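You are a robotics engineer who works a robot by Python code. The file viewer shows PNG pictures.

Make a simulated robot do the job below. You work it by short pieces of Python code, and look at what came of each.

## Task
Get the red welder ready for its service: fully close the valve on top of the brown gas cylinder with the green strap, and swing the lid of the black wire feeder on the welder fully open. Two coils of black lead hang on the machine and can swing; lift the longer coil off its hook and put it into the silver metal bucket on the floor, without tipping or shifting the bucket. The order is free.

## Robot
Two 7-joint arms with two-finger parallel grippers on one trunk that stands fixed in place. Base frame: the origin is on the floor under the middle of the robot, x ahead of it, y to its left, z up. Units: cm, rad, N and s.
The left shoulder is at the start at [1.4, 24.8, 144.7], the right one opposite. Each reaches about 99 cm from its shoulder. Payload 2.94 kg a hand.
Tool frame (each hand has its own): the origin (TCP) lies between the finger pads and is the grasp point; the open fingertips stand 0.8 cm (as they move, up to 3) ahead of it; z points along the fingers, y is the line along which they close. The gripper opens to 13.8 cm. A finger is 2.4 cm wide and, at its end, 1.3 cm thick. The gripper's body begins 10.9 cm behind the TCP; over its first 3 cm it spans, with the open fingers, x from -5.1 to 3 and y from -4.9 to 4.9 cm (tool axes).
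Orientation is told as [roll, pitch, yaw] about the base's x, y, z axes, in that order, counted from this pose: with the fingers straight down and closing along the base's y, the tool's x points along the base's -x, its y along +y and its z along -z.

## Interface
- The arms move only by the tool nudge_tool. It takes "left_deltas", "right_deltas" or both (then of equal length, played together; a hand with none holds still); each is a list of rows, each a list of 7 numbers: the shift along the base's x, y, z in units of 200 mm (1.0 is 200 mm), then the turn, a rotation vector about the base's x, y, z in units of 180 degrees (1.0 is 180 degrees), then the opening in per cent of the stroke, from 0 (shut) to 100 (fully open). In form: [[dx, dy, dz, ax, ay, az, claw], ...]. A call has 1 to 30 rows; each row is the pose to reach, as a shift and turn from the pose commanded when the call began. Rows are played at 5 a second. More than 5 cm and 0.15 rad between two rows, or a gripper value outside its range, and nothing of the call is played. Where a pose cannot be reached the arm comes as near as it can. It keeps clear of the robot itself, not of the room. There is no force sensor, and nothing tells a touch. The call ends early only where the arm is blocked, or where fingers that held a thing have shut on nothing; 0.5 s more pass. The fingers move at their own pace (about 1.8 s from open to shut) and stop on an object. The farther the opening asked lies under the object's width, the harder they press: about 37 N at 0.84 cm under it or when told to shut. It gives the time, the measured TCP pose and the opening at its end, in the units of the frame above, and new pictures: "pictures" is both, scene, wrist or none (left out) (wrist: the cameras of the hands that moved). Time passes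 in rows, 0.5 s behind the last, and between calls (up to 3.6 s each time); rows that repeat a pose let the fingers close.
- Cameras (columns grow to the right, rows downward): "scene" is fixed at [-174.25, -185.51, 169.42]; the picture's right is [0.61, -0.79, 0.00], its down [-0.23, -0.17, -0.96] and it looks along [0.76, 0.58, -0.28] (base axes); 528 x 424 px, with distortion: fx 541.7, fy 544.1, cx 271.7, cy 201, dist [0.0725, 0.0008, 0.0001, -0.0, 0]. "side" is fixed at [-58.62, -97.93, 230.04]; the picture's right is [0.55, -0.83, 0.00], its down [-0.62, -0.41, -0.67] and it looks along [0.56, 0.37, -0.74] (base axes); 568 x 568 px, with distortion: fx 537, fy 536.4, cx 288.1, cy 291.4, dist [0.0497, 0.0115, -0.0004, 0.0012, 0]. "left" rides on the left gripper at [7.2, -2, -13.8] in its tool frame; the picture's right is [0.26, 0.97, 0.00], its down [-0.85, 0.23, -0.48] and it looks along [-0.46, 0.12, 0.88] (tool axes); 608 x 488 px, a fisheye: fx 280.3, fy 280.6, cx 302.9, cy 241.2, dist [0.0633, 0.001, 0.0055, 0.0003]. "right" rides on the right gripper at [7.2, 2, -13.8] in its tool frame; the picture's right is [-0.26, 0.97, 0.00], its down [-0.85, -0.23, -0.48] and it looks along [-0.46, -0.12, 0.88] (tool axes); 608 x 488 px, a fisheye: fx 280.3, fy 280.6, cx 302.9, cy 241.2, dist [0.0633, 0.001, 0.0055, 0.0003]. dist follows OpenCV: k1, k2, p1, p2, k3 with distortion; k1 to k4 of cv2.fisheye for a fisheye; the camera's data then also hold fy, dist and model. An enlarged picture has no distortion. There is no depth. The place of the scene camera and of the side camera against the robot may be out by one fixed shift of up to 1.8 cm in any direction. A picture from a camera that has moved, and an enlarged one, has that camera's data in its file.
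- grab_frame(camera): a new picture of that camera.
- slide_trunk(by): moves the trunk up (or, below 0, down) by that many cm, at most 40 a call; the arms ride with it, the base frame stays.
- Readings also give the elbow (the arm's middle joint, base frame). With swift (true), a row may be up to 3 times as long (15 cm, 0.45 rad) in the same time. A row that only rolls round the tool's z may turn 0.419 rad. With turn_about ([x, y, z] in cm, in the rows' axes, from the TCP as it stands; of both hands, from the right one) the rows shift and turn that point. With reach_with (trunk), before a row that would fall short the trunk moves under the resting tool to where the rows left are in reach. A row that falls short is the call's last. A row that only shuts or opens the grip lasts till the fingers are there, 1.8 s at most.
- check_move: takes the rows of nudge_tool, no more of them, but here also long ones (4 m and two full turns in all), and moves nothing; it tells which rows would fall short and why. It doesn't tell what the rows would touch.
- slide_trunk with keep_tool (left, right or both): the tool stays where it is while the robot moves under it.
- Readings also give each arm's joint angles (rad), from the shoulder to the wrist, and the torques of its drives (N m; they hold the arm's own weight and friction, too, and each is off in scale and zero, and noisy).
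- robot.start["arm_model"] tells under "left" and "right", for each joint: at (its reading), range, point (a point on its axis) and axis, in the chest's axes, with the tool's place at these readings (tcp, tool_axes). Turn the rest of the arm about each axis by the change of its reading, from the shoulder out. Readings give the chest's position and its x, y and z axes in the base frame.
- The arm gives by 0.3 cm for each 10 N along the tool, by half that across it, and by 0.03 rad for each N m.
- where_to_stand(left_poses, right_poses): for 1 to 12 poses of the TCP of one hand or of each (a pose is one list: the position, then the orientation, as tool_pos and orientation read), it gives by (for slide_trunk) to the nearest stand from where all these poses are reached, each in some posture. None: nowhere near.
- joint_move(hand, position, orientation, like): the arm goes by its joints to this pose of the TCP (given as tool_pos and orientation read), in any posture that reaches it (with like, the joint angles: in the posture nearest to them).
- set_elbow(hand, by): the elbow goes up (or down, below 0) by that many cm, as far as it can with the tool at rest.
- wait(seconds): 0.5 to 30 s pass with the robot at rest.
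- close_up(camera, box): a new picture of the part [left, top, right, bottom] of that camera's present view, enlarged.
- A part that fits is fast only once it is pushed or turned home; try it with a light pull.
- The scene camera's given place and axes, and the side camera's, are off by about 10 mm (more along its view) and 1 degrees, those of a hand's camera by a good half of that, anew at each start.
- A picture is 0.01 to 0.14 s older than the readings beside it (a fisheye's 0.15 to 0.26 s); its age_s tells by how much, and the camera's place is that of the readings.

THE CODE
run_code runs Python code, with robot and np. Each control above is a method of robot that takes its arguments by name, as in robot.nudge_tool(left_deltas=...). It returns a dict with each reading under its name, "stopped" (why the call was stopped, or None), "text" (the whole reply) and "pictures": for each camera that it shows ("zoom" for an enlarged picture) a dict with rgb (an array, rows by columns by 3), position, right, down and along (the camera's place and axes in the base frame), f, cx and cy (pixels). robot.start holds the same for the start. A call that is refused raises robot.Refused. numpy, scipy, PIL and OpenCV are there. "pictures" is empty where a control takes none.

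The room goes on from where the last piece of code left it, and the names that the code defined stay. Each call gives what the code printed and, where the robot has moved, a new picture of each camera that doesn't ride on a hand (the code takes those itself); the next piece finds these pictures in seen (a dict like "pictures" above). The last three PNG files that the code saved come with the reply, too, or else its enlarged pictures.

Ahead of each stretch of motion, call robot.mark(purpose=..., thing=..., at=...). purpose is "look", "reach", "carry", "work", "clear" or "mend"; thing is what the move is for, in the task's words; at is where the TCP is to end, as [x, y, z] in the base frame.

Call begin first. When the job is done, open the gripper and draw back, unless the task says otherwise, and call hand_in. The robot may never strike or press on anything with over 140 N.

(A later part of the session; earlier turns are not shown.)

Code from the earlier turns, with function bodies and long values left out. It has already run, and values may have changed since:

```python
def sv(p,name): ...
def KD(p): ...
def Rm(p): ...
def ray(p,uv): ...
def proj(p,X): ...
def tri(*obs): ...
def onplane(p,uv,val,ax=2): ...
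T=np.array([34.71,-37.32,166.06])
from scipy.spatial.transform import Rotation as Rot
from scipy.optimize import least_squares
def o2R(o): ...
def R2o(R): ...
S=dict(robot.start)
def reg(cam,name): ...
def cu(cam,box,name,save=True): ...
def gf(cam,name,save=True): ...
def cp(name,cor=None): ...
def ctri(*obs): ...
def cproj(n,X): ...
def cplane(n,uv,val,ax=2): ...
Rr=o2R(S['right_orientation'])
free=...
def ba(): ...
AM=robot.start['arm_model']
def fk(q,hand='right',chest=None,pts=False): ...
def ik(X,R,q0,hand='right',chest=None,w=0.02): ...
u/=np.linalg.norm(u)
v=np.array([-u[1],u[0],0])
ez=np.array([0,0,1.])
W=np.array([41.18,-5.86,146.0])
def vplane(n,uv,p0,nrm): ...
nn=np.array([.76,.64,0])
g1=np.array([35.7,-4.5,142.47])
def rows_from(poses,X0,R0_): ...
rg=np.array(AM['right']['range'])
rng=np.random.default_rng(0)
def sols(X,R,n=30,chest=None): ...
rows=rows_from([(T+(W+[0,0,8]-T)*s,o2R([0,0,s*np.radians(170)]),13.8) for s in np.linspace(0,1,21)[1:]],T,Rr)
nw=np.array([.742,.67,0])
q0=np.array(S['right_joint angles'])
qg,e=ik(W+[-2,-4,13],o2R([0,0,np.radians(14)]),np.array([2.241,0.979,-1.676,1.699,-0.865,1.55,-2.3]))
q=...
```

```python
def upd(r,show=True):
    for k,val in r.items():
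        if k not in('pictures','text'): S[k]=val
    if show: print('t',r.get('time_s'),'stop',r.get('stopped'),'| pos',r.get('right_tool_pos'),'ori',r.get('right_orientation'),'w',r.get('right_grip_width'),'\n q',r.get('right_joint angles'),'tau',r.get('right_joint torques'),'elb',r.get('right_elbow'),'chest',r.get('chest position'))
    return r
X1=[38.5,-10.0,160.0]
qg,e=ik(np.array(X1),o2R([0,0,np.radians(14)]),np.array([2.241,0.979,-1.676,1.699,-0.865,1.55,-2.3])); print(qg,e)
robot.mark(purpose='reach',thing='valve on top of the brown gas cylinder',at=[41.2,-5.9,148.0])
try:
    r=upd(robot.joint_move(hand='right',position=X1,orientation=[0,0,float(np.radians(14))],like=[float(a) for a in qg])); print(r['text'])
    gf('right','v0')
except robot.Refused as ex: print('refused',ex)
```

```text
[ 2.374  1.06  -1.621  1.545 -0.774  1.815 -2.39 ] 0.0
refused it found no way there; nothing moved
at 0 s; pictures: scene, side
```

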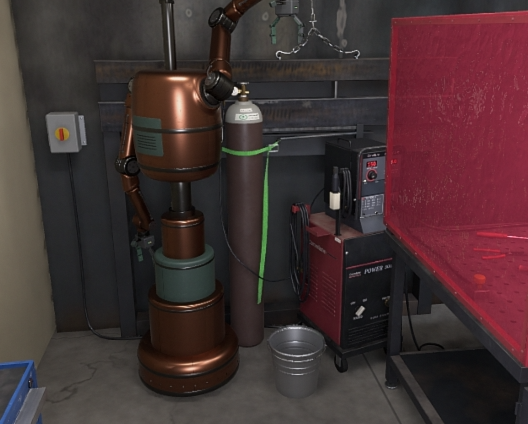

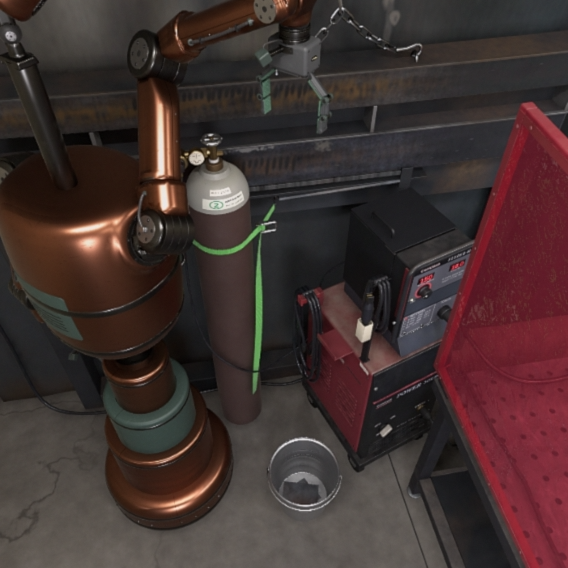

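```python
print('screen bottom corner',ctri(('side0',(436,367)),('scene0',(385,222)),('w0',(199,207))))
print('screen top corner',ctri(('side0',(525,104)),('scene0',(392,18))))
print('screen top far',cplane('side0',(568,143),171),cplane('scene0',(527,11),171))
print('torch top',ctri(('z1',(259,349)),('w1',(160,200)),('z2',(234,100))))
print('small hook',ctri(('z1',(273,314)),('w1',(216,248))))
print('lnf',ctri(('z9',(247,311)),('w6',(6,139)),('z10',(227,231))))
print('hf',ctri(('z9',(240,253)),('w6',(146,247)),('z10',(221,205))))
print('hb',ctri(('z9',(164,181)),('w6',(437,301)),('z10',(117,173))))
hf=ctri(('z9',(240,253)),('w6',(146,247)),('z10',(221,205)))[0]
for n,b in [('z10',(170,139)),('z10',(170,132)),('z10',(170,147)),('z9',(203,191)),('w6',(295,320)),('z10',(221,205))]: print(n,vplane(n,b,hf,u))
def Rlid(al,side):
    d=u*np.cos(al)-ez*np.sin(al); x=side*v; return np.array([x,np.cross(d,x),d]).T
Xp=np.array([60,-45,124.])
for side in [1,-1]:
    print('side',side)
    for s in sols(Xp,Rlid(np.radians(45),side),n=40):
        qg=s[1]; dev=0;low=999;eb=[]
        for t in np.linspace(0,1,21):
            X,R,J=fk(q0+(qg-q0)*t,pts=True); d=(Xp-T)/np.linalg.norm(Xp-T); k=np.clip((X-T)@d,0,np.linalg.norm(Xp-T)); dev=max(dev,np.linalg.norm(X-T-k*d)); low=min(low,X[2])
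        print(s,round(dev),round(low))
```

```text
64(0.57), array([ 1.433,  1.552, -1.52 ,  1.946, -2.214,  1.079, -0.14 ]), array([ 19., -58., 155.])) 45 124
(np.float64(0.57), array([ 1.162,  1.541, -1.186,  1.946, -2.232,  1.156, -0.216]), array([ 18., -59., 151.])) 41 124
(np.float64(0.57), array([ 1.672,  1.532, -1.815,  1.941, -2.201,  1.009, -0.069]), array([ 20., -57., 158.])) 49 124
(np.float64(0.51), array([ 0.608,  1.343, -0.435,  1.943, -2.351,  1.392, -0.462]), array([ 17., -59., 140.])) 31 124
(np.float64(0.49), array([ 1.879,  1.487, -2.079,  1.934, -2.189,  0.936,  0.006]), array([ 21., -55., 161.])) 52 124
(np.float64(0.49), array([ 1.873,  1.489, -2.071,  1.934, -2.19 ,  0.938,  0.003]), array([ 20., -55., 161.])) 52 124
(np.float64(0.39), array([ 0.464,  1.146, -0.155,  1.953, -2.47 ,  1.536, -0.642]), array([ 17., -58., 133.])) 28 124
(np.float64(0.35), array([ 0.393,  0.972, -0.299,  2.156,  0.424, -1.654,  2.672]), array([ 17., -54., 126.])) 42 124
(np.float64(0.32), array([ 0.553,  1.331, -0.655,  2.192,  0.588, -1.428,  3.002]), array([ 16., -59., 138.])) 47 124
(np.float64(0.32), array([ 0.553,  1.331, -0.655,  2.192,  0.588, -1.428,  3.002]), array([ 16., -59., 138.])) 47 124
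(np.float64(0.32), array([ 0.553,  1.331, -0.655,  2.192,  0.588, -1.428,  3.002]), array([ 16., -59., 138.])) 47 124
(np.float64(0.32), array([ 0.553,  1.331, -0.655,  2.192,  0.588, -1.428,  3.002]), array([ 16., -59., 138.])) 47 124
(np.float64(0.32), array([ 0.553,  1.331, -0.655,  2.192,  0.588, -1.428,  3.002]), array([ 16., -59., 138.])) 47 124
(np.float64(0.32), array([ 0.553,  1.331, -0.655,  2.192,  0.588, -1.428,  3.002]), array([ 16., -59., 138.])) 47 124
(np.float64(0.3), array([ 0.382,  0.85 , -0.218,  2.143,  0.351, -1.711,  2.555]), array([ 18., -51., 123.])) 40 124
(np.float64(0.27), array([ 2.036,  1.423, -2.292,  1.926, -2.18 ,  0.862,  0.085]), array([ 21., -53., 163.])) 55 124
(np.float64(0.19), array([ 0.774, -0.212,  0.646,  1.994, -0.528, -1.655,  1.344]), array([ 29., -15., 119.])) 31 124
(np.float64(0.13), array([ 0.785, -0.242,  1.003,  2.174,  2.733,  1.656, -2.158]), array([ 28., -15., 119.])) 9 124
(np.float64(0.09), array([ 0.73 , -0.191,  0.932,  2.165,  2.771,  1.689, -2.09 ]), array([ 28., -17., 117.])) 9 124
(np.float64(0.08), array([ 0.941, -0.326,  0.876,  1.981, -0.642, -1.554,  1.171]), array([ 31., -11., 123.])) 30 124
(np.float64(0.05), array([ 1.77 , -0.348,  1.934,  1.942, -0.917, -1.062,  0.599]), array([ 35.,  -3., 146.])) 27 124
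(np.float64(0.05), array([ 1.007, -0.356,  0.963,  1.977, -0.677, -1.516,  1.116]), array([ 31.,  -9., 125.])) 30 124
(np.float64(-0.0), array([ 2.216,  0.099,  2.566,  1.919, -0.948, -0.598,  0.042]), array([ 35., -12., 165.])) 26 124
(np.float64(0.0), array([ 1.612, -0.401,  1.731,  1.95 , -0.879, -1.169,  0.709]), array([ 35.,  -3., 141.])) 27 124
(np.float64(0.0), array([ 1.694, -0.401,  2.102,  2.215,  2.542,  1.14 , -2.858]), array([ 35.,  -2., 142.])) 11 124
(np.float64(-0.0), array([-0.871,  2.566,  0.512,  1.803, -2.01 ,  0.647,  0.154]), array([ 22., -47., 167.])) 39 124
(np.float64(0.0), array([ 1.612, -0.401,  1.731,  1.95 , -0.879, -1.169,  0.709]), array([ 35.,  -3., 141.])) 27 124
(np.float64(0.0), array([ 0.631, -0.073,  0.796,  2.143,  2.862,  1.75 , -1.942]), array([ 26., -22., 115.])) 11 124
(np.float64(0.0), array([ 1.146, -0.401,  1.143,  1.971, -0.738, -1.436,  1.01 ]), array([ 32.,  -7., 128.])) 29 124
(np.float64(0.0), array([ 1.612, -0.401,  1.731,  1.95 , -0.879, -1.169,  0.709]), array([ 35.,  -3., 141.])) 27 124
(np.float64(0.0), array([ 0.631, -0.073,  0.796,  2.143,  2.862,  1.75 , -1.942]), array([ 26., -22., 115.])) 11 124
(np.float64(-0.0), array([ 2.214,  1.281, -2.566,  1.916, -2.172,  0.732,  0.237]), array([ 23., -49., 168.])) 59 124
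side -1
(np.float64(0.57), array([ 1.171,  1.542, -1.197,  1.947, -2.232,  1.154,  2.928]), array([ 18., -59., 152.])) 41 124
(np.float64(0.57), array([ 1.396,  1.552, -1.475,  1.946, -2.216,  1.089,  2.992]), array([ 19., -58., 154.])) 45 124
(np.float64(0.45), array([ 0.519,  1.245, -0.278,  1.947, -2.409,  1.468,  2.589]), array([ 17., -59., 136.])) 29 124
(np.float64(0.4), array([ 0.47 ,  1.159, -0.17 ,  1.953, -2.462,  1.527,  2.511]), array([ 17., -58., 133.])) 28 124
(np.float64(0.35), array([ 0.405,  1.04 , -0.349,  2.163,  0.461, -1.618, -0.407]), array([ 17., -56., 128.])) 43 124
(np.float64(0.34), array([ 0.434,  1.139, -0.431,  2.173,  0.51 , -1.56 , -0.317]), array([ 17., -57., 131.])) 44 124
(np.float64(0.34), array([ 0.436,  1.072, -0.078,  1.96 , -2.518,  1.581,  2.432]), array([ 17., -56., 130.])) 27 124
(np.float64(0.31), array([ 0.74 ,  1.462, -0.924,  2.207,  0.624, -1.315, -0.005]), array([ 17., -60., 144.])) 51 124
(np.float64(0.3), array([ 0.887,  1.516, -1.116,  2.215,  0.632, -1.255,  0.063]), array([ 17., -60., 147.])) 53 124
(np.float64(0.3), array([ 0.952,  1.532, -1.197,  2.217,  0.633, -1.233,  0.089]), array([ 17., -60., 148.])) 54 124
(np.float64(0.29), array([ 1.224,  1.57 , -1.531,  2.222,  0.627, -1.154,  0.18 ]), array([ 18., -59., 152.])) 58 124
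(np.float64(0.19), array([ 0.421,  0.443,  0.029,  2.089,  0.054, -1.82 , -1.008]), array([ 21., -40., 115.])) 36 124
(np.float64(0.16), array([ 2.116,  1.373, -2.409,  1.922, -2.175,  0.813, -3.002]), array([ 22., -52., 165.])) 57 124
(np.float64(0.16), array([ 2.116,  1.373, -2.409,  1.922, -2.175,  0.813, -3.002]), array([ 22., -52., 165.])) 57 124
(np.float64(0.12), array([ 0.831, -0.278,  1.062,  2.181,  2.706,  1.628,  0.933]), array([ 29., -14., 120.])) 8 124
(np.float64(0.12), array([ 0.836, -0.281,  1.068,  2.181,  2.703,  1.625,  0.928]), array([ 29., -13., 120.])) 8 124
(np.float64(0.1), array([ 0.736, -0.197,  0.939,  2.166,  2.767,  1.686,  1.044]), array([ 28., -17., 118.])) 9 124
(np.float64(0.08), array([ 0.926, -0.318,  0.857,  1.982, -0.634, -1.562, -1.957]), array([ 31., -11., 123.])) 30 124
(np.float64(0.08), array([ 1.826, -0.321,  2.006,  1.939, -0.929, -1.021, -2.586]), array([ 36.,  -3., 148.])) 27 124
(np.float64(0.07), array([ 2.174,  0.021,  2.497,  1.919, -0.965, -0.661, -3.002]), array([ 35., -10., 163.])) 26 124
(np.float64(0.06), array([ 1.776, -0.345,  1.942,  1.942, -0.918, -1.058, -2.547]), array([ 36.,  -3., 146.])) 27 124
(np.float64(-0.0), array([ 2.052, -0.177,  2.566,  2.192,  2.609,  0.849, -0.102]), array([ 35.,  -5., 156.])) 15 124
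(np.float64(0.0), array([ 0.631, -0.073,  0.797,  2.144,  2.862,  1.75 ,  1.199]), array([ 26., -22., 115.])) 11 124
(np.float64(0.0), array([ 0.631, -0.073,  0.797,  2.144,  2.862,  1.75 ,  1.199]), array([ 26., -22., 115.])) 11 124
(np.float64(-0.0), array([ 2.214,  1.282, -2.566,  1.916, -2.173,  0.732, -2.905]), array([ 23., -49., 168.])) 59 124
(np.float64(-0.0), array([-0.828,  2.566,  0.247,  2.1  ,  0.589, -0.657,  0.733]), array([ 21., -47., 167.])) 55 124
(np.float64(-0.0), array([ 2.214,  1.282, -2.566,  1.916, -2.173,  0.732, -2.905]), array([ 23., -49., 168.])) 59 124
(np.float64(-0.0), array([-0.871,  2.566,  0.512,  1.803, -2.011,  0.647, -2.987]), array([ 22., -47., 167.])) 39 124
(np.float64(0.0), array([ 0.401,  0.603,  0.289,  2.021, -2.862,  1.785,  1.97 ]), array([ 20., -46., 118.])) 23 124
(np.float64(-0.0), array([ 2.214,  1.282, -2.566,  1.916, -2.173,  0.732, -2.905]), array([ 23., -49., 168.])) 59 124
(np.float64(-0.0), array([-0.828,  2.566,  0.247,  2.1  ,  0.589, -0.657,  0.733]), array([ 21., -47., 167.])) 55 124
(np.float64(0.0), array([ 0.401,  0.603,  0.289,  2.021, -2.862,  1.785,  1.97 ]), array([ 20., -46., 118.])) 23 124
(np.float64(0.0), array([ 1.611, -0.401,  1.73 ,  1.95 , -0.879, -1.169, -2.432]), array([ 35.,  -3., 141.])) 27 124
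(np.float64(-0.0), array([ 2.052, -0.177,  2.566,  2.192,  2.609,  0.849, -0.102]), array([ 35.,  -5., 156.])) 15 124
(np.float64(0.0), array([-0.828,  2.565,  0.248,  2.1  ,  0.589, -0.657,  0.732]), array([ 21., -47., 167.])) 55 124
(np.float64(-0.0), array([ 2.054,  1.446, -2.566,  2.194,  0.549, -0.889,  0.516]), array([ 20., -54., 163.])) 70 124
at 0 s; pictures: none, as the robot has not moved
```

```python
print('screen bottom corner',ctri(('side0',(436,367)),('scene0',(385,222)),('w0',(199,207))))
print('screen top corner',ctri(('side0',(525,104)),('scene0',(392,18))))
print('screen top far',cplane('side0',(568,143),171),cplane('scene0',(527,11),171))
print('torch top',ctri(('z1',(259,349)),('w1',(160,200)),('z2',(234,100))))
print('small hook',ctri(('z1',(273,314)),('w1',(216,248))))
print('lnf',ctri(('z9',(247,311)),('w6',(6,139)),('z10',(227,231))))
print('hf',ctri(('z9',(240,253)),('w6',(146,247)),('z10',(221,205))))
print('hb',ctri(('z9',(164,181)),('w6',(437,301)),('z10',(117,173))))
for n,b in [('z10',(170,139)),('z10',(170,132)),('z10',(170,147)),('z9',(203,191)),('w6',(295,320)),('z10',(221,205))]: print(n,vplane(n,b,hf,u))
def jpath(qa,qb):
    Xa=fk(qa)[0];Xb=fk(qb)[0];L=np.linalg.norm(Xb-Xa);d=(Xb-Xa)/L;dev=0
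    for t in np.linspace(0,1,21):
        X=fk(qa+(qb-qa)*t)[0];k=np.clip((X-Xa)@d,0,L);dev=max(dev,np.linalg.norm(X-Xa-k*d))
    return round(dev,1)
for Xp in [[60,-45,126],[58,-45,135],[55,-45,145],[50,-50,135],[62,-50,132]]:
  for al in [30,45,60]:
    qg,e=ik(np.array(Xp,float),Rlid(np.radians(al),-1),np.array([0.436,1.0,0,1.96,-2.55,1.6,2.4]))
    print(Xp,al,qg,e,jpath(q0,qg))
```

```text
screen bottom corner (array([ 52.01, -82.63,  84.69]), [0.53, 0.06, 0.49])
screen top corner (array([ 49.6 , -80.89, 175.49]), [0.07, 0.07])
screen top far [ 48.54 -91.   171.  ] [-129.15 -174.9   171.  ]
torch top (array([ 46.23, -58.11, 108.94]), [0.1, 0.1, 0.17])
small hook (array([ 54.  , -55.59, 106.04]), [0.62, 0.62])
lnf (array([ 60.93, -58.03, 115.01]), [0.05, 0.06, 0.02])
hf (array([ 66.56, -54.54, 115.23]), [0.14, 0.11, 0.03])
hb (array([ 71.51, -44.82, 115.17]), [0.08, 0.04, 0.05])
z10 [ 68.98 -49.68 118.15]
z10 [ 68.99 -49.66 118.55]
z10 [ 68.97 -49.71 117.68]
z9 [ 69.08 -49.49 117.92]
w6 [ 69.08 -49.47 117.96]
z10 [ 66.57 -54.52 115.19]
[60, -45, 126] 30 [ 0.311  1.019 -0.02   2.124 -2.785  1.482  2.473] 0.0 26.9
[60, -45, 126] 45 [ 0.453  1.028 -0.012  1.966 -2.531  1.649  2.371] 0.0 26.0
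[60, -45, 126] 60 [ 0.598  1.004 -0.026  1.758 -2.369  1.819  2.271] 0.0 24.7
[58, -45, 135] 30 [ 0.424  1.105  0.084  2.173 -2.615  1.649  2.434] 0.0 26.9
[58, -45, 135] 45 [ 0.583  1.105  0.057  1.99  -2.402  1.815  2.355] 0.0 26.0
[58, -45, 135] 60 [ 0.735  1.072  0.016  1.768 -2.276  1.981  2.271] 0.0 24.9
[55, -45, 145] 30 [ 0.598  1.205  0.174  2.17  -2.427  1.827  2.396] 0.0 27.1
[55, -45, 145] 45 [ 0.773  1.189  0.102  1.965 -2.267  1.992  2.333] 0.0 26.2
[55, -45, 145] 60 [ 0.962  1.292 -0.142  1.717 -2.013  2.007  2.357] 0.0 27.7
[50, -50, 135] 30 [ 0.086  1.095  0.472  2.306 -2.49   1.612  2.315] 0.0 25.5
[50, -50, 135] 45 [ 0.264  1.174  0.394  2.126 -2.271  1.8    2.29 ] 0.0 25.0
[50, -50, 135] 60 [ 0.45   1.21   0.268  1.912 -2.117  1.962  2.253] 0.0 24.2
[62, -50, 132] 30 [ 0.369  1.097  0.086  1.998 -2.636  1.446  2.355] 0.0 27.1
[62, -50, 132] 45 [ 0.534  1.097  0.059  1.82  -2.437  1.642  2.241] 0.0 26.2
[62, -50, 132] 60 [ 0.705  1.064  0.016  1.594 -2.333  1.835  2.131] 0.0 25.2
at 0 s; pictures: none, as the robot has not moved
```

```python
Xp=np.array([61,-46,126.]); 
for side in [1,-1]:
  qf,e=ik(Xp,Rlid(np.radians(42),side),np.array([0.55,1.25,-.3,1.96,-2.4,1.45,2.6 if side<0 else -.55])); print(side,qf,e)
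  def f(qm):
    out=[]
    d=(Xp-T)/np.linalg.norm(Xp-T)
    for a,b in[(q0,qm),(qm,qf)]:
        for t in np.linspace(0,1,7):
            X=fk(a+(b-a)*t)[0]; out.append(.1*np.cross(X-T,d))
    out.append(2*(qm-q0)*.55);out.append(2*(qf-qm)*.85)
    return np.concatenate(out)
  qm=least_squares(f,(q0+qf)/2,bounds=(rg[:,0]+.05,rg[:,1]-.05)).x; print(qm.round(2),jpath(q0,qm),jpath(qm,qf))
  for a,b in[(q0,qm),(qm,qf)]:
    for t in np.linspace(0,1,6):
        X,R,J=fk(a+(b-a)*t,pts=True); print(' ',X.round(0),R[:,2].round(2),'x',R[:,0].round(2),'elb',J[3].round(0),'wr',J[5].round(0))
  if side==1: qm1=qm
  else: qm2=qm
```

```text
1 [ 0.539  1.277 -0.285  1.94  -2.419  1.435 -0.548] 0.0
[ 0.55  0.83  0.51  1.33 -1.66  1.96  0.09] 18.6 1.2
  [ 35. -37. 166.] [ 0. -0. -1.] x [-1. -0. -0.] elb [ 25.  -8. 175.] wr [ 35. -37. 192.]
  [ 23. -46. 162.] [-0.63  0.09 -0.77] x [-0.75  0.19  0.64] elb [ 36. -16. 167.] wr [ 40. -48. 182.]
  [ 18. -44. 168.] [-0.86  0.46 -0.23] x [-0.13  0.24  0.96] elb [ 41. -26. 155.] wr [ 40. -55. 174.]
  [ 27. -37. 173.] [-0.48  0.86  0.16] x [0.45 0.09 0.89] elb [ 40. -36. 143.] wr [ 40. -59. 169.]
  [ 46. -35. 162.] [ 0.14  0.99 -0.01] x [ 0.77 -0.1   0.64] elb [ 33. -45. 133.] wr [ 43. -60. 162.]
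  [ 55. -43. 134.] [ 0.35  0.72 -0.6 ] x [ 0.92 -0.16  0.35] elb [ 22. -52. 127.] wr [ 46. -62. 150.]
  [ 55. -43. 134.] [ 0.35  0.72 -0.6 ] x [ 0.92 -0.16  0.35] elb [ 22. -52. 127.] wr [ 46. -62. 150.]
  [ 57. -43. 132.] [ 0.41  0.48 -0.78] x [0.88 0.01 0.47] elb [ 21. -53. 129.] wr [ 47. -55. 152.]
  [ 59. -44. 130.] [ 0.46  0.21 -0.86] x [0.83 0.25 0.5 ] elb [ 21. -55. 131.] wr [ 47. -50. 152.]
  [ 60. -45. 128.] [ 0.52 -0.03 -0.85] x [0.74 0.51 0.43] elb [ 19. -57. 133.] wr [ 47. -44. 150.]
  [ 61. -46. 127.] [ 0.59 -0.22 -0.78] x [0.62 0.75 0.25] elb [ 18. -58. 135.] wr [ 46. -40. 147.]
  [ 61. -46. 126.] [ 0.66 -0.33 -0.67] x [ 0.45  0.89 -0.  ] elb [ 17. -59. 138.] wr [ 44. -37. 143.]
-1 [ 0.54   1.279 -0.287  1.94  -2.418  1.433  2.595] 0.0
[ 0.55  0.83  0.5   1.33 -1.66  1.96  2.31] 18.6 1.2
  [ 35. -37. 166.] [ 0. -0. -1.] x [-1. -0. -0.] elb [ 25.  -8. 175.] wr [ 35. -37. 192.]
  [ 23. -46. 162.] [-0.63  0.09 -0.77] x [-0.59  0.59  0.55] elb [ 36. -16. 167.] wr [ 40. -48. 182.]
  [ 18. -44. 168.] [-0.86  0.46 -0.23] x [0.3  0.81 0.5 ] elb [ 41. -26. 155.] wr [ 40. -55. 174.]
  [ 27. -37. 173.] [-0.48  0.86  0.16] x [ 0.84  0.51 -0.21] elb [ 40. -36. 143.] wr [ 40. -59. 169.]
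  [ 46. -35. 162.] [ 0.13  0.99 -0.01] x [ 0.46 -0.07 -0.88] elb [ 33. -45. 133.] wr [ 43. -60. 162.]
  [ 55. -43. 134.] [ 0.35  0.72 -0.6 ] x [-0.43 -0.45 -0.78] elb [ 22. -52. 127.] wr [ 46. -61. 150.]
  [ 55. -43. 134.] [ 0.35  0.72 -0.6 ] x [-0.43 -0.45 -0.78] elb [ 22. -52. 127.] wr [ 46. -61. 150.]
  [ 57. -43. 132.] [ 0.41  0.48 -0.78] x [-0.5  -0.6  -0.63] elb [ 21. -53. 129.] wr [ 47. -55. 152.]
  [ 59. -44. 130.] [ 0.46  0.21 -0.86] x [-0.53 -0.71 -0.46] elb [ 20. -55. 131.] wr [ 47. -50. 152.]
  [ 60. -45. 128.] [ 0.52 -0.03 -0.85] x [-0.54 -0.79 -0.3 ] elb [ 19. -57. 133.] wr [ 47. -44. 150.]
  [ 61. -46. 127.] [ 0.59 -0.22 -0.78] x [-0.51 -0.85 -0.14] elb [ 18. -58. 135.] wr [ 46. -40. 147.]
  [ 61. -46. 126.] [ 0.67 -0.33 -0.67] x [-0.45 -0.9   0.  ] elb [ 17. -59. 138.] wr [ 44. -37. 143.]
at 0 s; pictures: none, as the robot has not moved
```

```python
Xp=np.array([61,-46,127.]); side=-1
qf,e=ik(Xp,Rlid(np.radians(42),side),np.array([0.405,0.95,-0.3,2.163,0.42,-1.65,-0.5])); print(side,qf,e)
def show(a,b,n=6):
    for t in np.linspace(0,1,n):
        X,R,J=fk(a+(b-a)*t,pts=True); print(' ',X.round(0),R[:,2].round(2),'x',R[:,0].round(2),'elb',J[3].round(0),'wr',J[5].round(0))
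show(q0,qf)
for wq in [1,3]:
  def f(qm):
    out=[];prev=None
    for a,b in[(q0,qm),(qm,qf)]:
        for t in np.linspace(0,1,7):
            X,R,J=fk(a+(b-a)*t,pts=True); cur=np.concatenate([X,J[5],.5*J[3],8*R[:,2]])
            if prev is not None: out.append(.2*(cur-prev))
            prev=cur; out.append([max(0,20-np.linalg.norm(J[3]-[38,-5,142])),max(0,-66-X[1]),max(0,-64-J[5][1])])
    out.append(wq*(qm-q0));out.append(wq*(qf-qm))
    return np.concatenate(out)
  qm=least_squares(f,(q0+qf)/2,bounds=(rg[:,0]+.05,rg[:,1]-.05)).x; print(qm.round(2),jpath(q0,qm),jpath(qm,qf))
  show(q0,qm);show(qm,qf)
```

```text
-1 [ 0.42   0.978 -0.268  2.147  0.412 -1.651 -0.501] 0.0
  [ 35. -37. 166.] [ 0. -0. -1.] x [-1. -0. -0.] elb [ 25.  -8. 175.] wr [ 35. -37. 192.]
  [ 21. -63. 168.] [-0.47 -0.6  -0.65] x [-0.87  0.2   0.45] elb [ 36. -17. 166.] wr [ 33. -48. 185.]
  [ 11. -63. 190.] [-0.78 -0.52  0.36] x [-0.03  0.6   0.8 ] elb [ 41. -28. 154.] wr [ 31. -49. 181.]
  [ 34. -44. 202.] [-0.03  0.04  1.  ] x [0.9  0.43 0.01] elb [ 39. -38. 142.] wr [ 35. -45. 176.]
  [ 66. -35. 173.] [0.92 0.19 0.34] x [ 0.39 -0.46 -0.8 ] elb [ 30. -47. 132.] wr [ 42. -40. 164.]
  [ 61. -46. 127.] [ 0.67 -0.33 -0.67] x [-0.45 -0.9  -0.  ] elb [ 18. -54. 127.] wr [ 44. -37. 144.]
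[0.95 0.34 0.5  1.51 0.18 0.88 0.56] 21.0 21.8
  [ 35. -37. 166.] [ 0. -0. -1.] x [-1. -0. -0.] elb [ 25.  -8. 175.] wr [ 35. -37. 192.]
  [ 31. -49. 163.] [-0.33 -0.3  -0.89] x [-0.94  0.08  0.32] elb [ 33. -12. 168.] wr [ 40. -42. 186.]
  [ 27. -57. 166.] [-0.69 -0.47 -0.55] x [-0.69  0.21  0.69] elb [ 39. -17. 159.] wr [ 45. -45. 180.]
  [ 27. -59. 173.] [-0.87 -0.49 -0.  ] x [-0.2   0.35  0.92] elb [ 42. -23. 148.] wr [ 49. -47. 173.]
  [ 34. -57. 179.] [-0.74 -0.35  0.57] x [0.42 0.42 0.8 ] elb [ 41. -28. 138.] wr [ 53. -48. 164.]
  [ 49. -53. 176.] [-0.29 -0.15  0.95] x [0.89 0.33 0.33] elb [ 36. -33. 128.] wr [ 56. -49. 152.]
  [ 49. -53. 176.] [-0.29 -0.15  0.95] x [0.89 0.33 0.33] elb [ 36. -33. 128.] wr [ 56. -49. 152.]
  [ 58. -49. 179.] [ 0.19 -0.02  0.98] x [ 0.97  0.19 -0.18] elb [ 33. -38. 126.] wr [ 53. -48. 154.]
  [ 67. -44. 173.] [0.66 0.1  0.75] x [ 0.76 -0.1  -0.65] elb [ 30. -43. 125.] wr [ 51. -46. 154.]
  [ 73. -40. 159.] [0.95 0.11 0.28] x [ 0.3  -0.47 -0.83] elb [ 26. -47. 125.] wr [ 49. -43. 152.]
  [ 71. -41. 142.] [ 0.96 -0.04 -0.27] x [-0.19 -0.79 -0.58] elb [ 22. -51. 126.] wr [ 47. -40. 149.]
  [ 61. -46. 127.] [ 0.67 -0.33 -0.67] x [-0.45 -0.9  -0.  ] elb [ 18. -54. 127.] wr [ 44. -37. 144.]
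[1.06 0.32 0.64 1.67 0.43 0.24 0.56] 23.6 20.3
  [ 35. -37. 166.] [ 0. -0. -1.] x [-1. -0. -0.] elb [ 25.  -8. 175.] wr [ 35. -37. 192.]
  [ 32. -52. 164.] [-0.28 -0.39 -0.88] x [-0.96  0.05  0.28] elb [ 33. -12. 168.] wr [ 39. -42. 186.]
  [ 28. -62. 168.] [-0.59 -0.65 -0.48] x [-0.73  0.18  0.65] elb [ 39. -17. 160.] wr [ 43. -45. 180.]
  [ 28. -66. 177.] [-0.7  -0.71  0.1 ] x [-0.25  0.38  0.89] elb [ 42. -22. 150.] wr [ 46. -48. 174.]
  [ 37. -64. 184.] [-0.46 -0.59  0.66] x [0.36 0.55 0.75] elb [ 41. -27. 140.] wr [ 49. -49. 167.]
  [ 53. -60. 182.] [ 0.06 -0.38  0.92] x [0.79 0.58 0.19] elb [ 38. -32. 131.] wr [ 52. -50. 158.]
  [ 53. -60. 182.] [ 0.06 -0.38  0.92] x [0.79 0.58 0.19] elb [ 38. -32. 131.] wr [ 52. -50. 158.]
  [ 61. -52. 182.] [ 0.45 -0.12  0.89] x [ 0.83  0.41 -0.37] elb [ 35. -37. 129.] wr [ 49. -49. 159.]
  [ 68. -45. 174.] [0.8  0.07 0.6 ] x [ 0.6   0.04 -0.8 ] elb [ 31. -42. 127.] wr [ 48. -46. 158.]
  [ 72. -41. 159.] [0.98 0.09 0.15] x [ 0.17 -0.42 -0.89] elb [ 27. -47. 126.] wr [ 47. -43. 155.]
  [ 70. -41. 142.] [ 0.94 -0.05 -0.34] x [-0.25 -0.77 -0.58] elb [ 23. -51. 126.] wr [ 46. -40. 151.]
  [ 61. -46. 127.] [ 0.67 -0.33 -0.67] x [-0.45 -0.9  -0.  ] elb [ 18. -54. 127.] wr [ 44. -37. 144.]
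at 0 s; pictures: none, as the robot has not moved
```

```python
for wq in [1,2]:
  def f(qm):
    out=[];prev=None
    for a,b in[(q0,qm),(qm,qf)]:
        for t in np.linspace(0,1,7):
            X,R,J=fk(a+(b-a)*t,pts=True); cur=np.concatenate([X,J[5],.5*J[3],20*R[:,2],10*R[:,0]])
            if prev is not None: out.append(.2*(cur-prev))
            prev=cur; out.append([max(0,21-np.linalg.norm(J[3]-[39,-5,min(J[3][2],140)])),max(0,-68-X[1]),max(0,-64-J[5][1])])
    out.append(wq*(qm-q0));out.append(wq*(qf-qm))
    return np.concatenate(out)
  qm=least_squares(f,np.array([1.8,0.25,2.0,1.9,-0.5,-0.3,0]),bounds=(rg[:,0]+.05,rg[:,1]-.05)).x; print(qm.round(2),jpath(q0,qm),jpath(qm,qf))
  show(q0,qm);show(qm,qf)
```

```text
[ 0.93  0.35  0.54  1.5   0.1   0.87 -0.2 ] 21.1 21.4
  [ 35. -37. 166.] [ 0. -0. -1.] x [-1. -0. -0.] elb [ 25.  -8. 175.] wr [ 35. -37. 192.]
  [ 31. -50. 163.] [-0.35 -0.29 -0.89] x [-0.92 -0.06  0.39] elb [ 34. -12. 168.] wr [ 40. -42. 186.]
  [ 26. -57. 166.] [-0.72 -0.45 -0.53] x [-0.56 -0.06  0.82] elb [ 39. -18. 159.] wr [ 45. -46. 180.]
  [ 26. -60. 173.] [-0.89 -0.45  0.03] x [ 0.07 -0.06  1.  ] elb [ 42. -23. 148.] wr [ 49. -48. 172.]
  [ 34. -58. 178.] [-0.74 -0.3   0.61] x [ 0.67 -0.19  0.72] elb [ 40. -29. 137.] wr [ 53. -50. 163.]
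  [ 48. -54. 176.] [-0.26 -0.11  0.96] x [ 0.85 -0.49  0.17] elb [ 35. -34. 127.] wr [ 55. -51. 151.]
  [ 48. -54. 176.] [-0.26 -0.11  0.96] x [ 0.85 -0.49  0.17] elb [ 35. -34. 127.] wr [ 55. -51. 151.]
  [ 57. -51. 179.] [ 0.21 -0.03  0.98] x [ 0.85 -0.49 -0.2 ] elb [ 33. -39. 126.] wr [ 52. -50. 153.]
  [ 67. -46. 173.] [0.66 0.06 0.75] x [ 0.63 -0.58 -0.51] elb [ 29. -43. 125.] wr [ 50. -48. 154.]
  [ 73. -42. 160.] [0.96 0.07 0.29] x [ 0.25 -0.73 -0.63] elb [ 26. -47. 125.] wr [ 48. -44. 152.]
  [ 71. -42. 142.] [ 0.96 -0.06 -0.26] x [-0.18 -0.87 -0.45] elb [ 22. -51. 126.] wr [ 46. -41. 149.]
  [ 61. -46. 127.] [ 0.67 -0.33 -0.67] x [-0.45 -0.9  -0.  ] elb [ 18. -54. 127.] wr [ 44. -37. 144.]
[1.05 0.33 0.71 1.6  0.38 0.19 0.59] 22.7 19.3
  [ 35. -37. 166.] [ 0. -0. -1.] x [-1. -0. -0.] elb [ 25.  -8. 175.] wr [ 35. -37. 192.]
  [ 32. -52. 164.] [-0.3  -0.4  -0.87] x [-0.95  0.05  0.3 ] elb [ 33. -12. 168.] wr [ 40. -42. 186.]
  [ 29. -63. 168.] [-0.6  -0.66 -0.45] x [-0.71  0.17  0.68] elb [ 39. -17. 160.] wr [ 44. -46. 180.]
  [ 30. -68. 176.] [-0.68 -0.72  0.14] x [-0.2   0.37  0.91] elb [ 42. -22. 150.] wr [ 48. -49. 173.]
  [ 40. -67. 182.] [-0.4  -0.62  0.68] x [0.42 0.54 0.73] elb [ 41. -27. 140.] wr [ 50. -51. 165.]
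  [ 56. -65. 178.] [ 0.16 -0.44  0.88] x [0.82 0.56 0.14] elb [ 38. -32. 131.] wr [ 52. -53. 155.]
  [ 56. -65. 178.] [ 0.16 -0.44  0.88] x [0.82 0.56 0.14] elb [ 38. -32. 131.] wr [ 52. -53. 155.]
  [ 63. -57. 179.] [ 0.51 -0.19  0.84] x [ 0.82  0.4  -0.41] elb [ 35. -38. 128.] wr [ 49. -52. 157.]
  [ 69. -49. 172.] [ 0.83 -0.01  0.56] x [ 0.56  0.05 -0.82] elb [ 31. -42. 127.] wr [ 48. -49. 158.]
  [ 72. -44. 159.] [0.99 0.03 0.13] x [ 0.13 -0.4  -0.91] elb [ 27. -47. 126.] wr [ 47. -45. 155.]
  [ 70. -43. 142.] [ 0.94 -0.08 -0.34] x [-0.28 -0.76 -0.59] elb [ 23. -51. 126.] wr [ 46. -41. 151.]
  [ 61. -46. 127.] [ 0.67 -0.33 -0.67] x [-0.45 -0.9  -0.  ] elb [ 18. -54. 127.] wr [ 44. -37. 144.]
at 0 s; pictures: none, as the robot has not moved
```

```python
side=1
Xp=np.array([57,-46,131.]);Rp=Rlid(np.radians(42),1)
def devs(qa,qb):
    Xa=fk(qa)[0];Xb=fk(qb)[0];L=np.linalg.norm(Xb-Xa);d=(Xb-Xa)/L;o=[]
    for t in np.linspace(0,1,21):
        X=fk(qa+(qb-qa)*t)[0];k=np.clip((X-Xa)@d,0,L);o.append(np.linalg.norm(X-Xa-k*d))
    return np.array(o)
for wpos in [1,.3]:
  def f(q):
    X,R=fk(q); return np.concatenate([wpos*(X-Xp),15*Rot.from_matrix(R@Rp.T).as_rotvec(),5*np.maximum(0,devs(q0,q)-18)])
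  qm=least_squares(f,qm1,bounds=(rg[:,0]+.1,rg[:,1]-.04)).x; print(qm.round(2),jpath(q0,qm)); show(q0,qm,9)
  if wpos==1: qA=qm
  else: qB=qm
```

```text
[ 0.64  0.17  1.07  2.01 -2.76  1.97 -1.99] 18.4
  [ 35. -37. 166.] [ 0. -0. -1.] x [-1. -0. -0.] elb [ 25.  -8. 175.] wr [ 35. -37. 192.]
  [ 25. -40. 160.] [-0.53  0.08 -0.84] x [-0.84 -0.15  0.52] elb [ 32. -10. 169.] wr [ 39. -42. 182.]
  [ 18. -38. 162.] [-0.85  0.3  -0.44] x [-0.53 -0.36  0.77] elb [ 37. -13. 162.] wr [ 40. -46. 173.]
  [ 17. -34. 168.] [-0.82  0.58  0.05] x [-0.36 -0.57  0.74] elb [ 40. -16. 155.] wr [ 38. -49. 167.]
  [ 24. -29. 172.] [-0.45  0.79  0.41] x [-0.46 -0.6   0.66] elb [ 42. -19. 146.] wr [ 36. -50. 162.]
  [ 37. -28. 171.] [0.1  0.87 0.49] x [-0.63 -0.33  0.7 ] elb [ 41. -23. 138.] wr [ 35. -50. 158.]
  [ 51. -30. 162.] [0.61 0.75 0.27] x [-0.57  0.17  0.8 ] elb [ 38. -26. 130.] wr [ 35. -50. 155.]
  [ 59. -38. 147.] [ 0.87  0.47 -0.15] x [-0.23  0.67  0.7 ] elb [ 33. -29. 123.] wr [ 36. -49. 151.]
  [ 57. -48. 129.] [ 0.79  0.1  -0.6 ] x [0.11 0.95 0.29] elb [ 27. -31. 117.] wr [ 37. -50. 144.]
[ 0.44  0.17  1.05  2.01 -2.76  1.73 -2.03] 18.3
  [ 35. -37. 166.] [ 0. -0. -1.] x [-1. -0. -0.] elb [ 25.  -8. 175.] wr [ 35. -37. 192.]
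  [ 25. -41. 160.] [-0.56  0.05 -0.83] x [-0.83 -0.15  0.54] elb [ 32. -10. 168.] wr [ 40. -42. 181.]
  [ 18. -40. 162.] [-0.89  0.26 -0.38] x [-0.46 -0.37  0.81] elb [ 38. -13. 161.] wr [ 41. -47. 172.]
  [ 17. -36. 168.] [-0.84  0.53  0.15] x [-0.25 -0.61  0.75] elb [ 41. -17. 152.] wr [ 39. -49. 164.]
  [ 26. -32. 172.] [-0.42  0.74  0.53] x [-0.37 -0.67  0.64] elb [ 41. -20. 143.] wr [ 37. -51. 159.]
  [ 40. -31. 170.] [0.18 0.79 0.59] x [-0.58 -0.4   0.71] elb [ 40. -24. 133.] wr [ 35. -51. 155.]
  [ 53. -34. 159.] [0.71 0.63 0.31] x [-0.51  0.15  0.85] elb [ 35. -27. 125.] wr [ 35. -51. 151.]
  [ 60. -43. 141.] [ 0.94  0.31 -0.17] x [-0.1   0.69  0.71] elb [ 29. -30. 118.] wr [ 36. -51. 145.]
  [ 55. -54. 122.] [ 0.78 -0.09 -0.62] x [0.25 0.95 0.17] elb [ 20. -32. 112.] wr [ 35. -52. 138.]
at 0 s; pictures: none, as the robot has not moved
```

```python
qm=qm1.copy(); qm[6]=-0.3
X,R=fk(qm); print(X.round(1),R2o(R).round(3),jpath(q0,qm))
robot.mark(purpose='reach',thing='handle of the lid of the black wire feeder',at=[67.0,-48.5,117.5])
try:
    r=upd(robot.joint_move(hand='right',position=[float(a) for a in X],orientation=[float(a) for a in R2o(R)],like=[float(a) for a in qm]))
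    gf('right','a0')
except robot.Refused as ex: print('refused',ex)
```

```text
[ 55.  -43.1 134.3] [-0.724  0.637 -3.004] 18.6
t 5.6 stop None | pos [55.0, -43.14, 134.28] ori [-0.724, 0.643, -3.001] w 13.8 
 q [0.389, 1.29, -0.042, 1.349, -1.038, 1.452, -0.415] tau [16.18, 19.75, 10.68, 3.02, 1.64, -0.63, -0.03] elb [13.65, -59.95, 136.85] chest [0.11, -0.05, 144.62]
at 6 s; pictures: scene, side, a0.png
```

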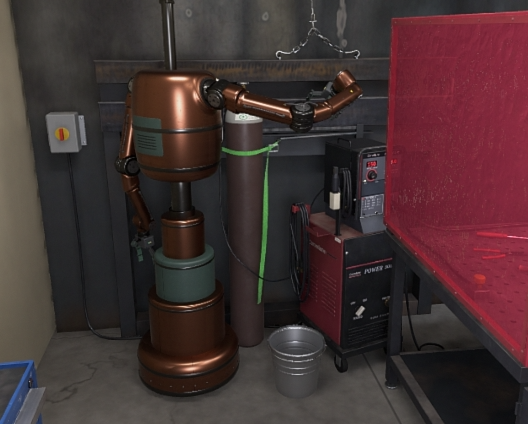

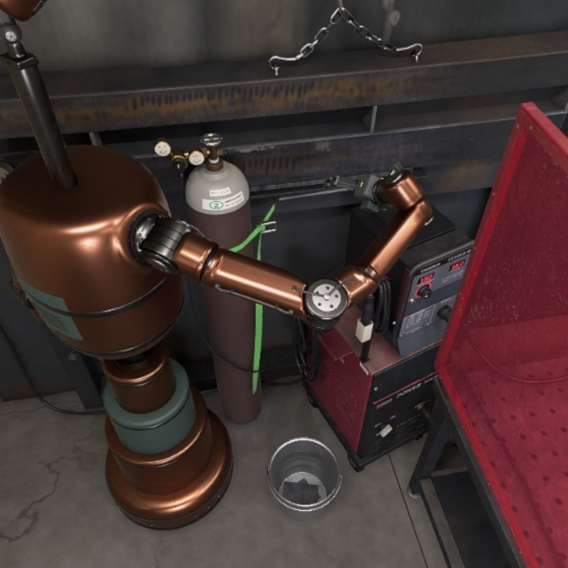

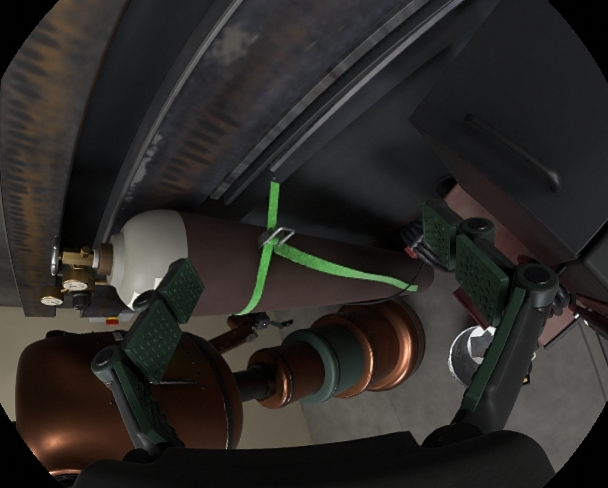

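```python
cu('right',[30,230,120,320],'a1');cu('right',[400,70,608,278],'a2');cu('side',[145,115,235,205],'z11')
print(cproj('a1',[41.18,-5.86,146.64]),cproj('a2',[[60.93,-58.03,115.01],[71.78,-36.66,114.9],[66.56,-54.54,115.23],[71.51,-44.82,115.17]]))
```

```text
[[201.89854349 201.2314881 ]] [[393.84039457 576.80063496]
 [158.61595636 435.01205186]
 [355.96608681 493.71478146]
 [234.69754187 434.11328186]]
at 6 s; pictures: a1.png, a2.png, z11.png
```

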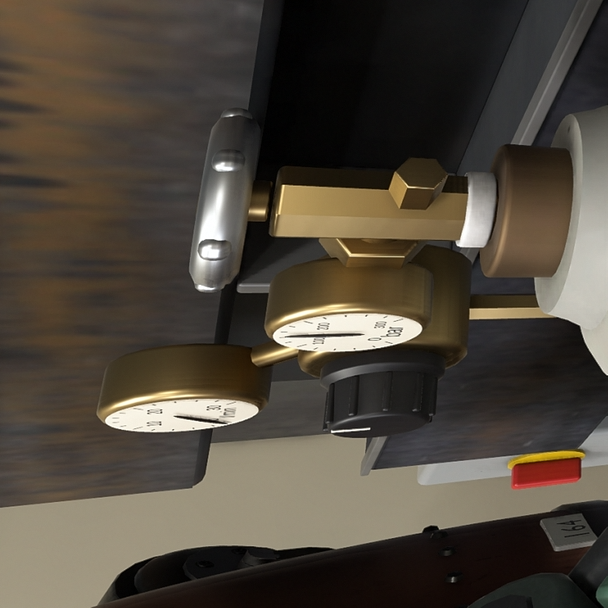

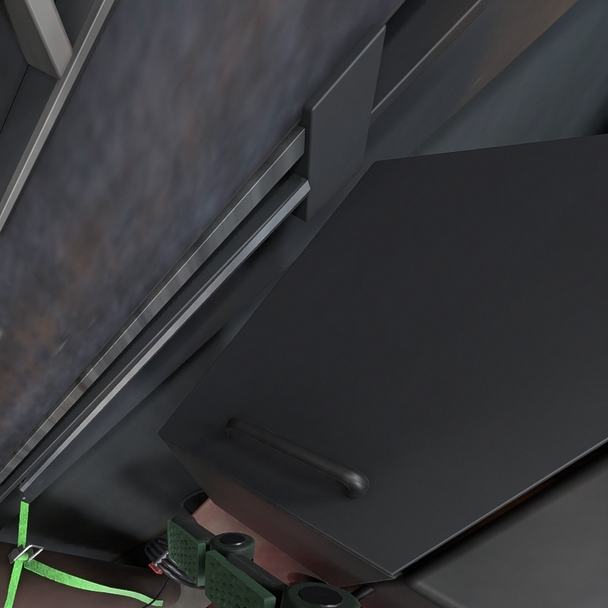

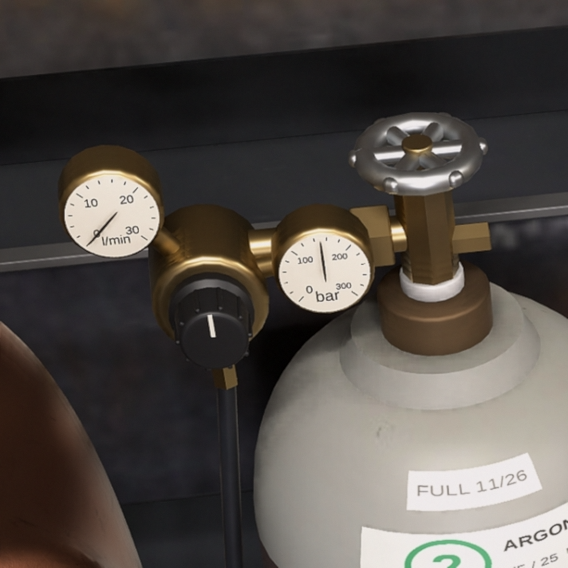

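```python
free['lnf']=[('z9',(247,311)),('w6',(6,139)),('z10',(227,231)),('a2',(392,574))]
free['lnb'].append(('a2',(159,433))); free['lfb'].append(('a2',(376,161)))
free['hf']=[('z9',(240,253)),('w6',(146,247)),('z10',(221,205))]
free['hb']=[('z9',(164,181)),('w6',(437,301)),('z10',(117,173))]
free['g2']=[('z11',(110,216)),('a1',(182,414)),('w2',(399,392))]
free['g1']=[('z11',(324,273)),('a1',(348,333)),('w3',(252,103)),('z4',(168,158))]
ba()
print('bumps',ctri(('z11',(456,179)),('a1',(228,159))),ctri(('z11',(391,185)),('a1',(213,250))))
print('bar ends',ctri(('a2',(356,481)),('w6',(150,292)),('z10',(217,156))),ctri(('a2',(235,424)),('w6',(434,340)),('z10',(121,129))))
```

```text
scene [-0.7156 -0.1718  0.1017 -0.0024  0.0082 -0.0105]
side [ 8.9480e-01  7.9620e-01 -1.1085e+00 -8.0000e-04 -9.8000e-03  5.9000e-03]
right [ 0.518   0.0996  0.7744  0.0036 -0.0011 -0.0028]
cost 11.624555484087075
wheel (array([ 41.27,  -5.78, 146.61]), [0.03, 0.03, 0.06])
lnf (array([ 61.07, -57.97, 114.93]), [0.07, 0.04, 0.02, 0.04])
lnb (array([ 71.99, -36.59, 114.82]), [0.05, 0.08, 0.05, 0.04])
lfb (array([ 94.51, -47.8 , 114.58]), [0.04, 0.03, 0.04])
lff (array([ 83.36, -69.28, 114.66]), [0.16, 0.16])
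hf (array([ 66.69, -54.49, 115.17]), [0.16, 0.09, 0.07])
hb (array([ 71.67, -44.77, 115.1 ]), [0.09, 0.01, 0.09])
lip (array([ 53.45, -30.02,  81.53]), [0.29, 0.09, 0.22])
tie (array([ 57.49, -30.11,  83.02]), [0.01, 0.02, 0.03])
ear1 (array([ 15.01, -40.4 ,  24.27]), [0.09, 0.02, 0.11])
ear2 (array([ 28.69, -65.76,  24.28]), [0.09, 0.06, 0.1])
g2 (array([ 29.62,   1.74, 146.42]), [0.04, 0.02, 0.02])
g1 (array([ 35.72,  -4.48, 142.47]), [0.01, 0.04, 0.03, 0.05])
g1 [[2.7 0.9]]
g1 [[-0.9 -0.9]]
g2 [[ 1.1 -0.3]]
g2 [[-3.6 -0.1]]
g3 [[0.8 0.5]]
f1 [[ 1.6 -2.2]]
f2 [[2.2 0.2]]
bumps (array([ 42.58,  -6.95, 145.48]), [0.81, 0.81]) (array([ 39.31,  -5.88, 145.92]), [0.32, 0.32])
bar ends (array([ 66.67, -54.11, 117.94]), [0.06, 0.05, 0.04]) (array([ 71.36, -45.05, 117.76]), [0.22, 0.18, 0.06])
at 6 s; pictures: none, as the robot has not moved
```

```python
from scipy.spatial.transform import Slerp, RotationSpline
from scipy.interpolate import PchipInterpolator, CubicSpline
CMD={'X':np.array(X),'R':R.copy(),'g':13.8}
def orth(R):
    a,s,b=np.linalg.svd(R); return a@b
CMD['R']=orth(CMD['R'])
def tip(g):
    L=6.8;off0=np.sqrt(L*L-(L-2.2)**2); off=off0-(13.8-g)/2
    return 3.0-(L-np.sqrt(L*L-off*off))
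def path(way,n=None,vmax=4.0,wmax=.135,ease=.6):
    W_=[(CMD['X'],CMD['R'],CMD['g'])]+[(np.array(a,float),orth(b),c) for a,b,c in way]
    d=[max(np.linalg.norm(b[0]-a[0])/vmax,Rot.from_matrix(b[1]@a[1].T).magnitude()/wmax,abs(b[2]-a[2])/1.5,.3) for a,b in zip(W_,W_[1:])]
    t=np.concatenate([[0],np.cumsum(d)])
    fx=PchipInterpolator(t,[w[0] for w in W_]);fg=PchipInterpolator(t,[w[2] for w in W_]);fr=Slerp(t,Rot.from_matrix([w[1] for w in W_]))
    n=n or int(np.ceil(t[-1]*1.12))+1
    sp=np.ones(n); 
    for i,k in enumerate([.4,.75]):
        if n>2*i+2: sp[i]=sp[-1-i]=k
    s=np.minimum(np.cumsum(sp)/sp.sum()*t[-1],t[-1])
    return [(fx(a),fr(a).as_matrix(),float(fg(a))) for a in s]
def chk(poses): 
    print('check',len(poses),robot.check_move(right_deltas=[[float(a) for a in r] for r in rows_from(poses,CMD['X'],CMD['R'])])['text'])
def go(poses,show=True,**kw):
    r=robot.nudge_tool(right_deltas=[[float(a) for a in r] for r in rows_from(poses,CMD['X'],CMD['R'])],**kw); upd(r,show)
    if r['stopped'] or np.linalg.norm(np.array(r['right_tool_pos'])-poses[-1][0])>.6:
        print('!!',r['text']); CMD.update(X=np.array(r['right_tool_pos']),R=o2R(r['right_orientation']),g=poses[-1][2])
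    else: CMD.update(X=np.array(poses[-1][0]),R=poses[-1][1],g=poses[-1][2])
    return r
def sim(poses,step=3):
    q=np.array(S['right_joint angles'])
    for i,(X,R,g) in enumerate(poses):
        q,e=ik(X,R,q)
        if i%step==0 or i==len(poses)-1:
            J=fk(q,pts=True)[2]; print(i,np.round(X,1),round(g,1),q.round(2),e,'elb',J[3].round(0),'wr',J[5].round(0))
u=np.array([22.4,-11.28,0]);u/=np.linalg.norm(u);v=np.array([-u[1],u[0],0])
B=np.array([69.13,-49.6,117.95]);Hp=B+21.72*u;Hp[2]=114.7
def lidpt(r,h,th): return Hp+(-r*np.cos(th)+h*np.sin(th))*u+(r*np.sin(th)+h*np.cos(th))*ez
def dn(al): return u*np.cos(al)-ez*np.sin(al),u*np.sin(al)+ez*np.cos(al)
def hookpose(th,al,l,c,g):
    th,al=np.radians([th,al]);d,n=dn(al);U=lidpt(21.72,3.25,th)+l*d-(1.75+c)*n
    return (U-g/2*n-tip(g)*d,Rlid(al,1),g)
pre=hookpose(0,42,-2.5,.45,7)
ps=path([(pre[0]-5*dn(np.radians(42))[0]+[0,0,1],Slerp([0,1],Rot.from_matrix([CMD['R'],pre[1]]))(.85).as_matrix(),7.5),pre])
sim(ps);chk(ps)
```

```text
0 [ 55.  -43.1 134.2] 13.5 [ 0.4   1.3  -0.05  1.37 -1.06  1.44 -0.42] 0.0 elb [ 14. -60. 137.] wr [ 46. -61. 150.]
3 [ 55.3 -43.2 132.5] 11.5 [ 0.43  1.38 -0.1   1.49 -1.26  1.39 -0.47] 0.0 elb [ 13. -61. 140.] wr [ 45. -56. 153.]
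6 [ 56.2 -43.5 129.3] 9.7 [ 0.46  1.43 -0.18  1.65 -1.52  1.3  -0.48] 0.0 elb [ 13. -61. 142.] wr [ 45. -50. 151.]
9 [ 57.6 -43.9 125. ] 8.3 [ 0.51  1.43 -0.31  1.81 -1.88  1.26 -0.42] 0.0 elb [ 14. -61. 142.] wr [ 44. -43. 147.]
12 [ 60. -45. 120.] 7.3 [ 0.55  1.34 -0.46  1.91 -2.33  1.28 -0.38] 0.0 elb [ 16. -60. 139.] wr [ 44. -38. 139.]
14 [ 62.2 -46.1 117.3] 7.0 [ 0.56  1.27 -0.54  1.88 -2.53  1.26 -0.4 ] 0.0 elb [ 17. -59. 137.] wr [ 45. -37. 134.]
check 15 every row is in reach
at 6 s; pictures: scene, side
```

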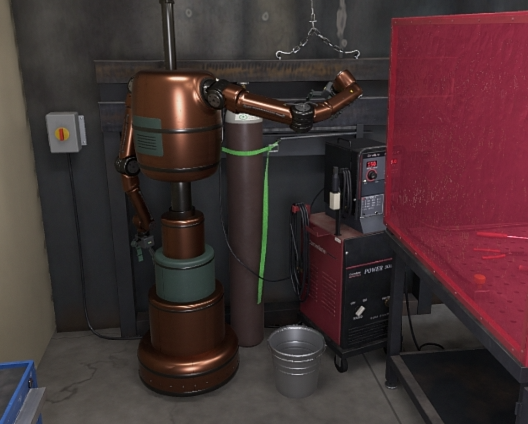

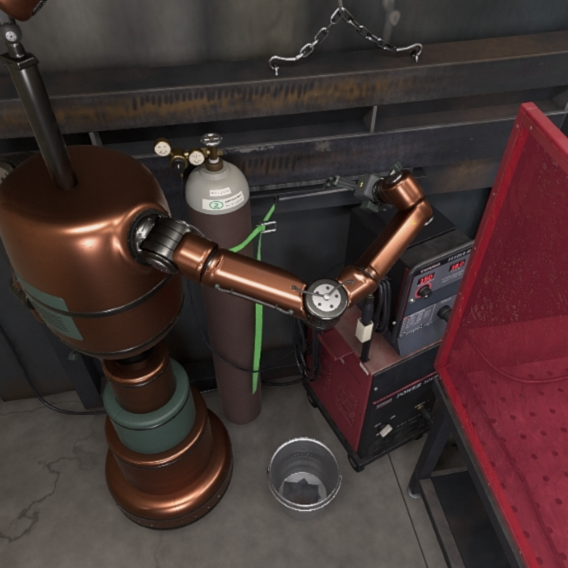

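```python
robot.mark(purpose='reach',thing='handle of the lid of the black wire feeder',at=[float(a) for a in hookpose(0,42,1.5,.35,7)[0]])
r=go(ps)
gf('right','b0');cu('scene',[305,110,385,175],'b1')
def tool(): return np.array(S['right_tool_pos']),o2R(S['right_orientation'])
Xt,Rt=tool(); g=S['right_grip_width']
print(cproj('b0',[Xt+Rt@[0,g/2,tip(g)],Xt+Rt@[0,-g/2,tip(g)],B]))
cu('right',[170,130,400,360],'b2')
print(cproj('b2',[Xt+Rt@[a,b*g/2,tip(g)] for a in(1.2,-1.2) for b in(1,-1)]+[B,[66.69,-54.49,115.17],[71.67,-44.77,115.1],[61.07,-57.97,114.93]]).round(0))
```

```text
t 9.1 stop None | pos [62.11, -46.19, 117.26] ori [0.841, 0.004, -2.039] w 6.95 
 q [0.578, 1.293, -0.565, 1.881, -2.522, 1.248, -0.375] tau [17.66, 14.26, 12.18, 2.45, -0.46, -0.52, 0.04] elb [17.24, -59.1, 137.76] chest [0.1, -0.03, 144.63]
[[359.57890929 221.21622048]
 [255.17391834 245.94807597]
 [383.3949087  197.69014093]]
[[483. 203.]
 [227. 266.]
 [498. 284.]
 [256. 339.]
 [551. 187.]
 [500. 324.]
 [436.   5.]
 [470. 499.]]
at 9 s; pictures: scene, side, b0.png, b1.png, b2.png
```

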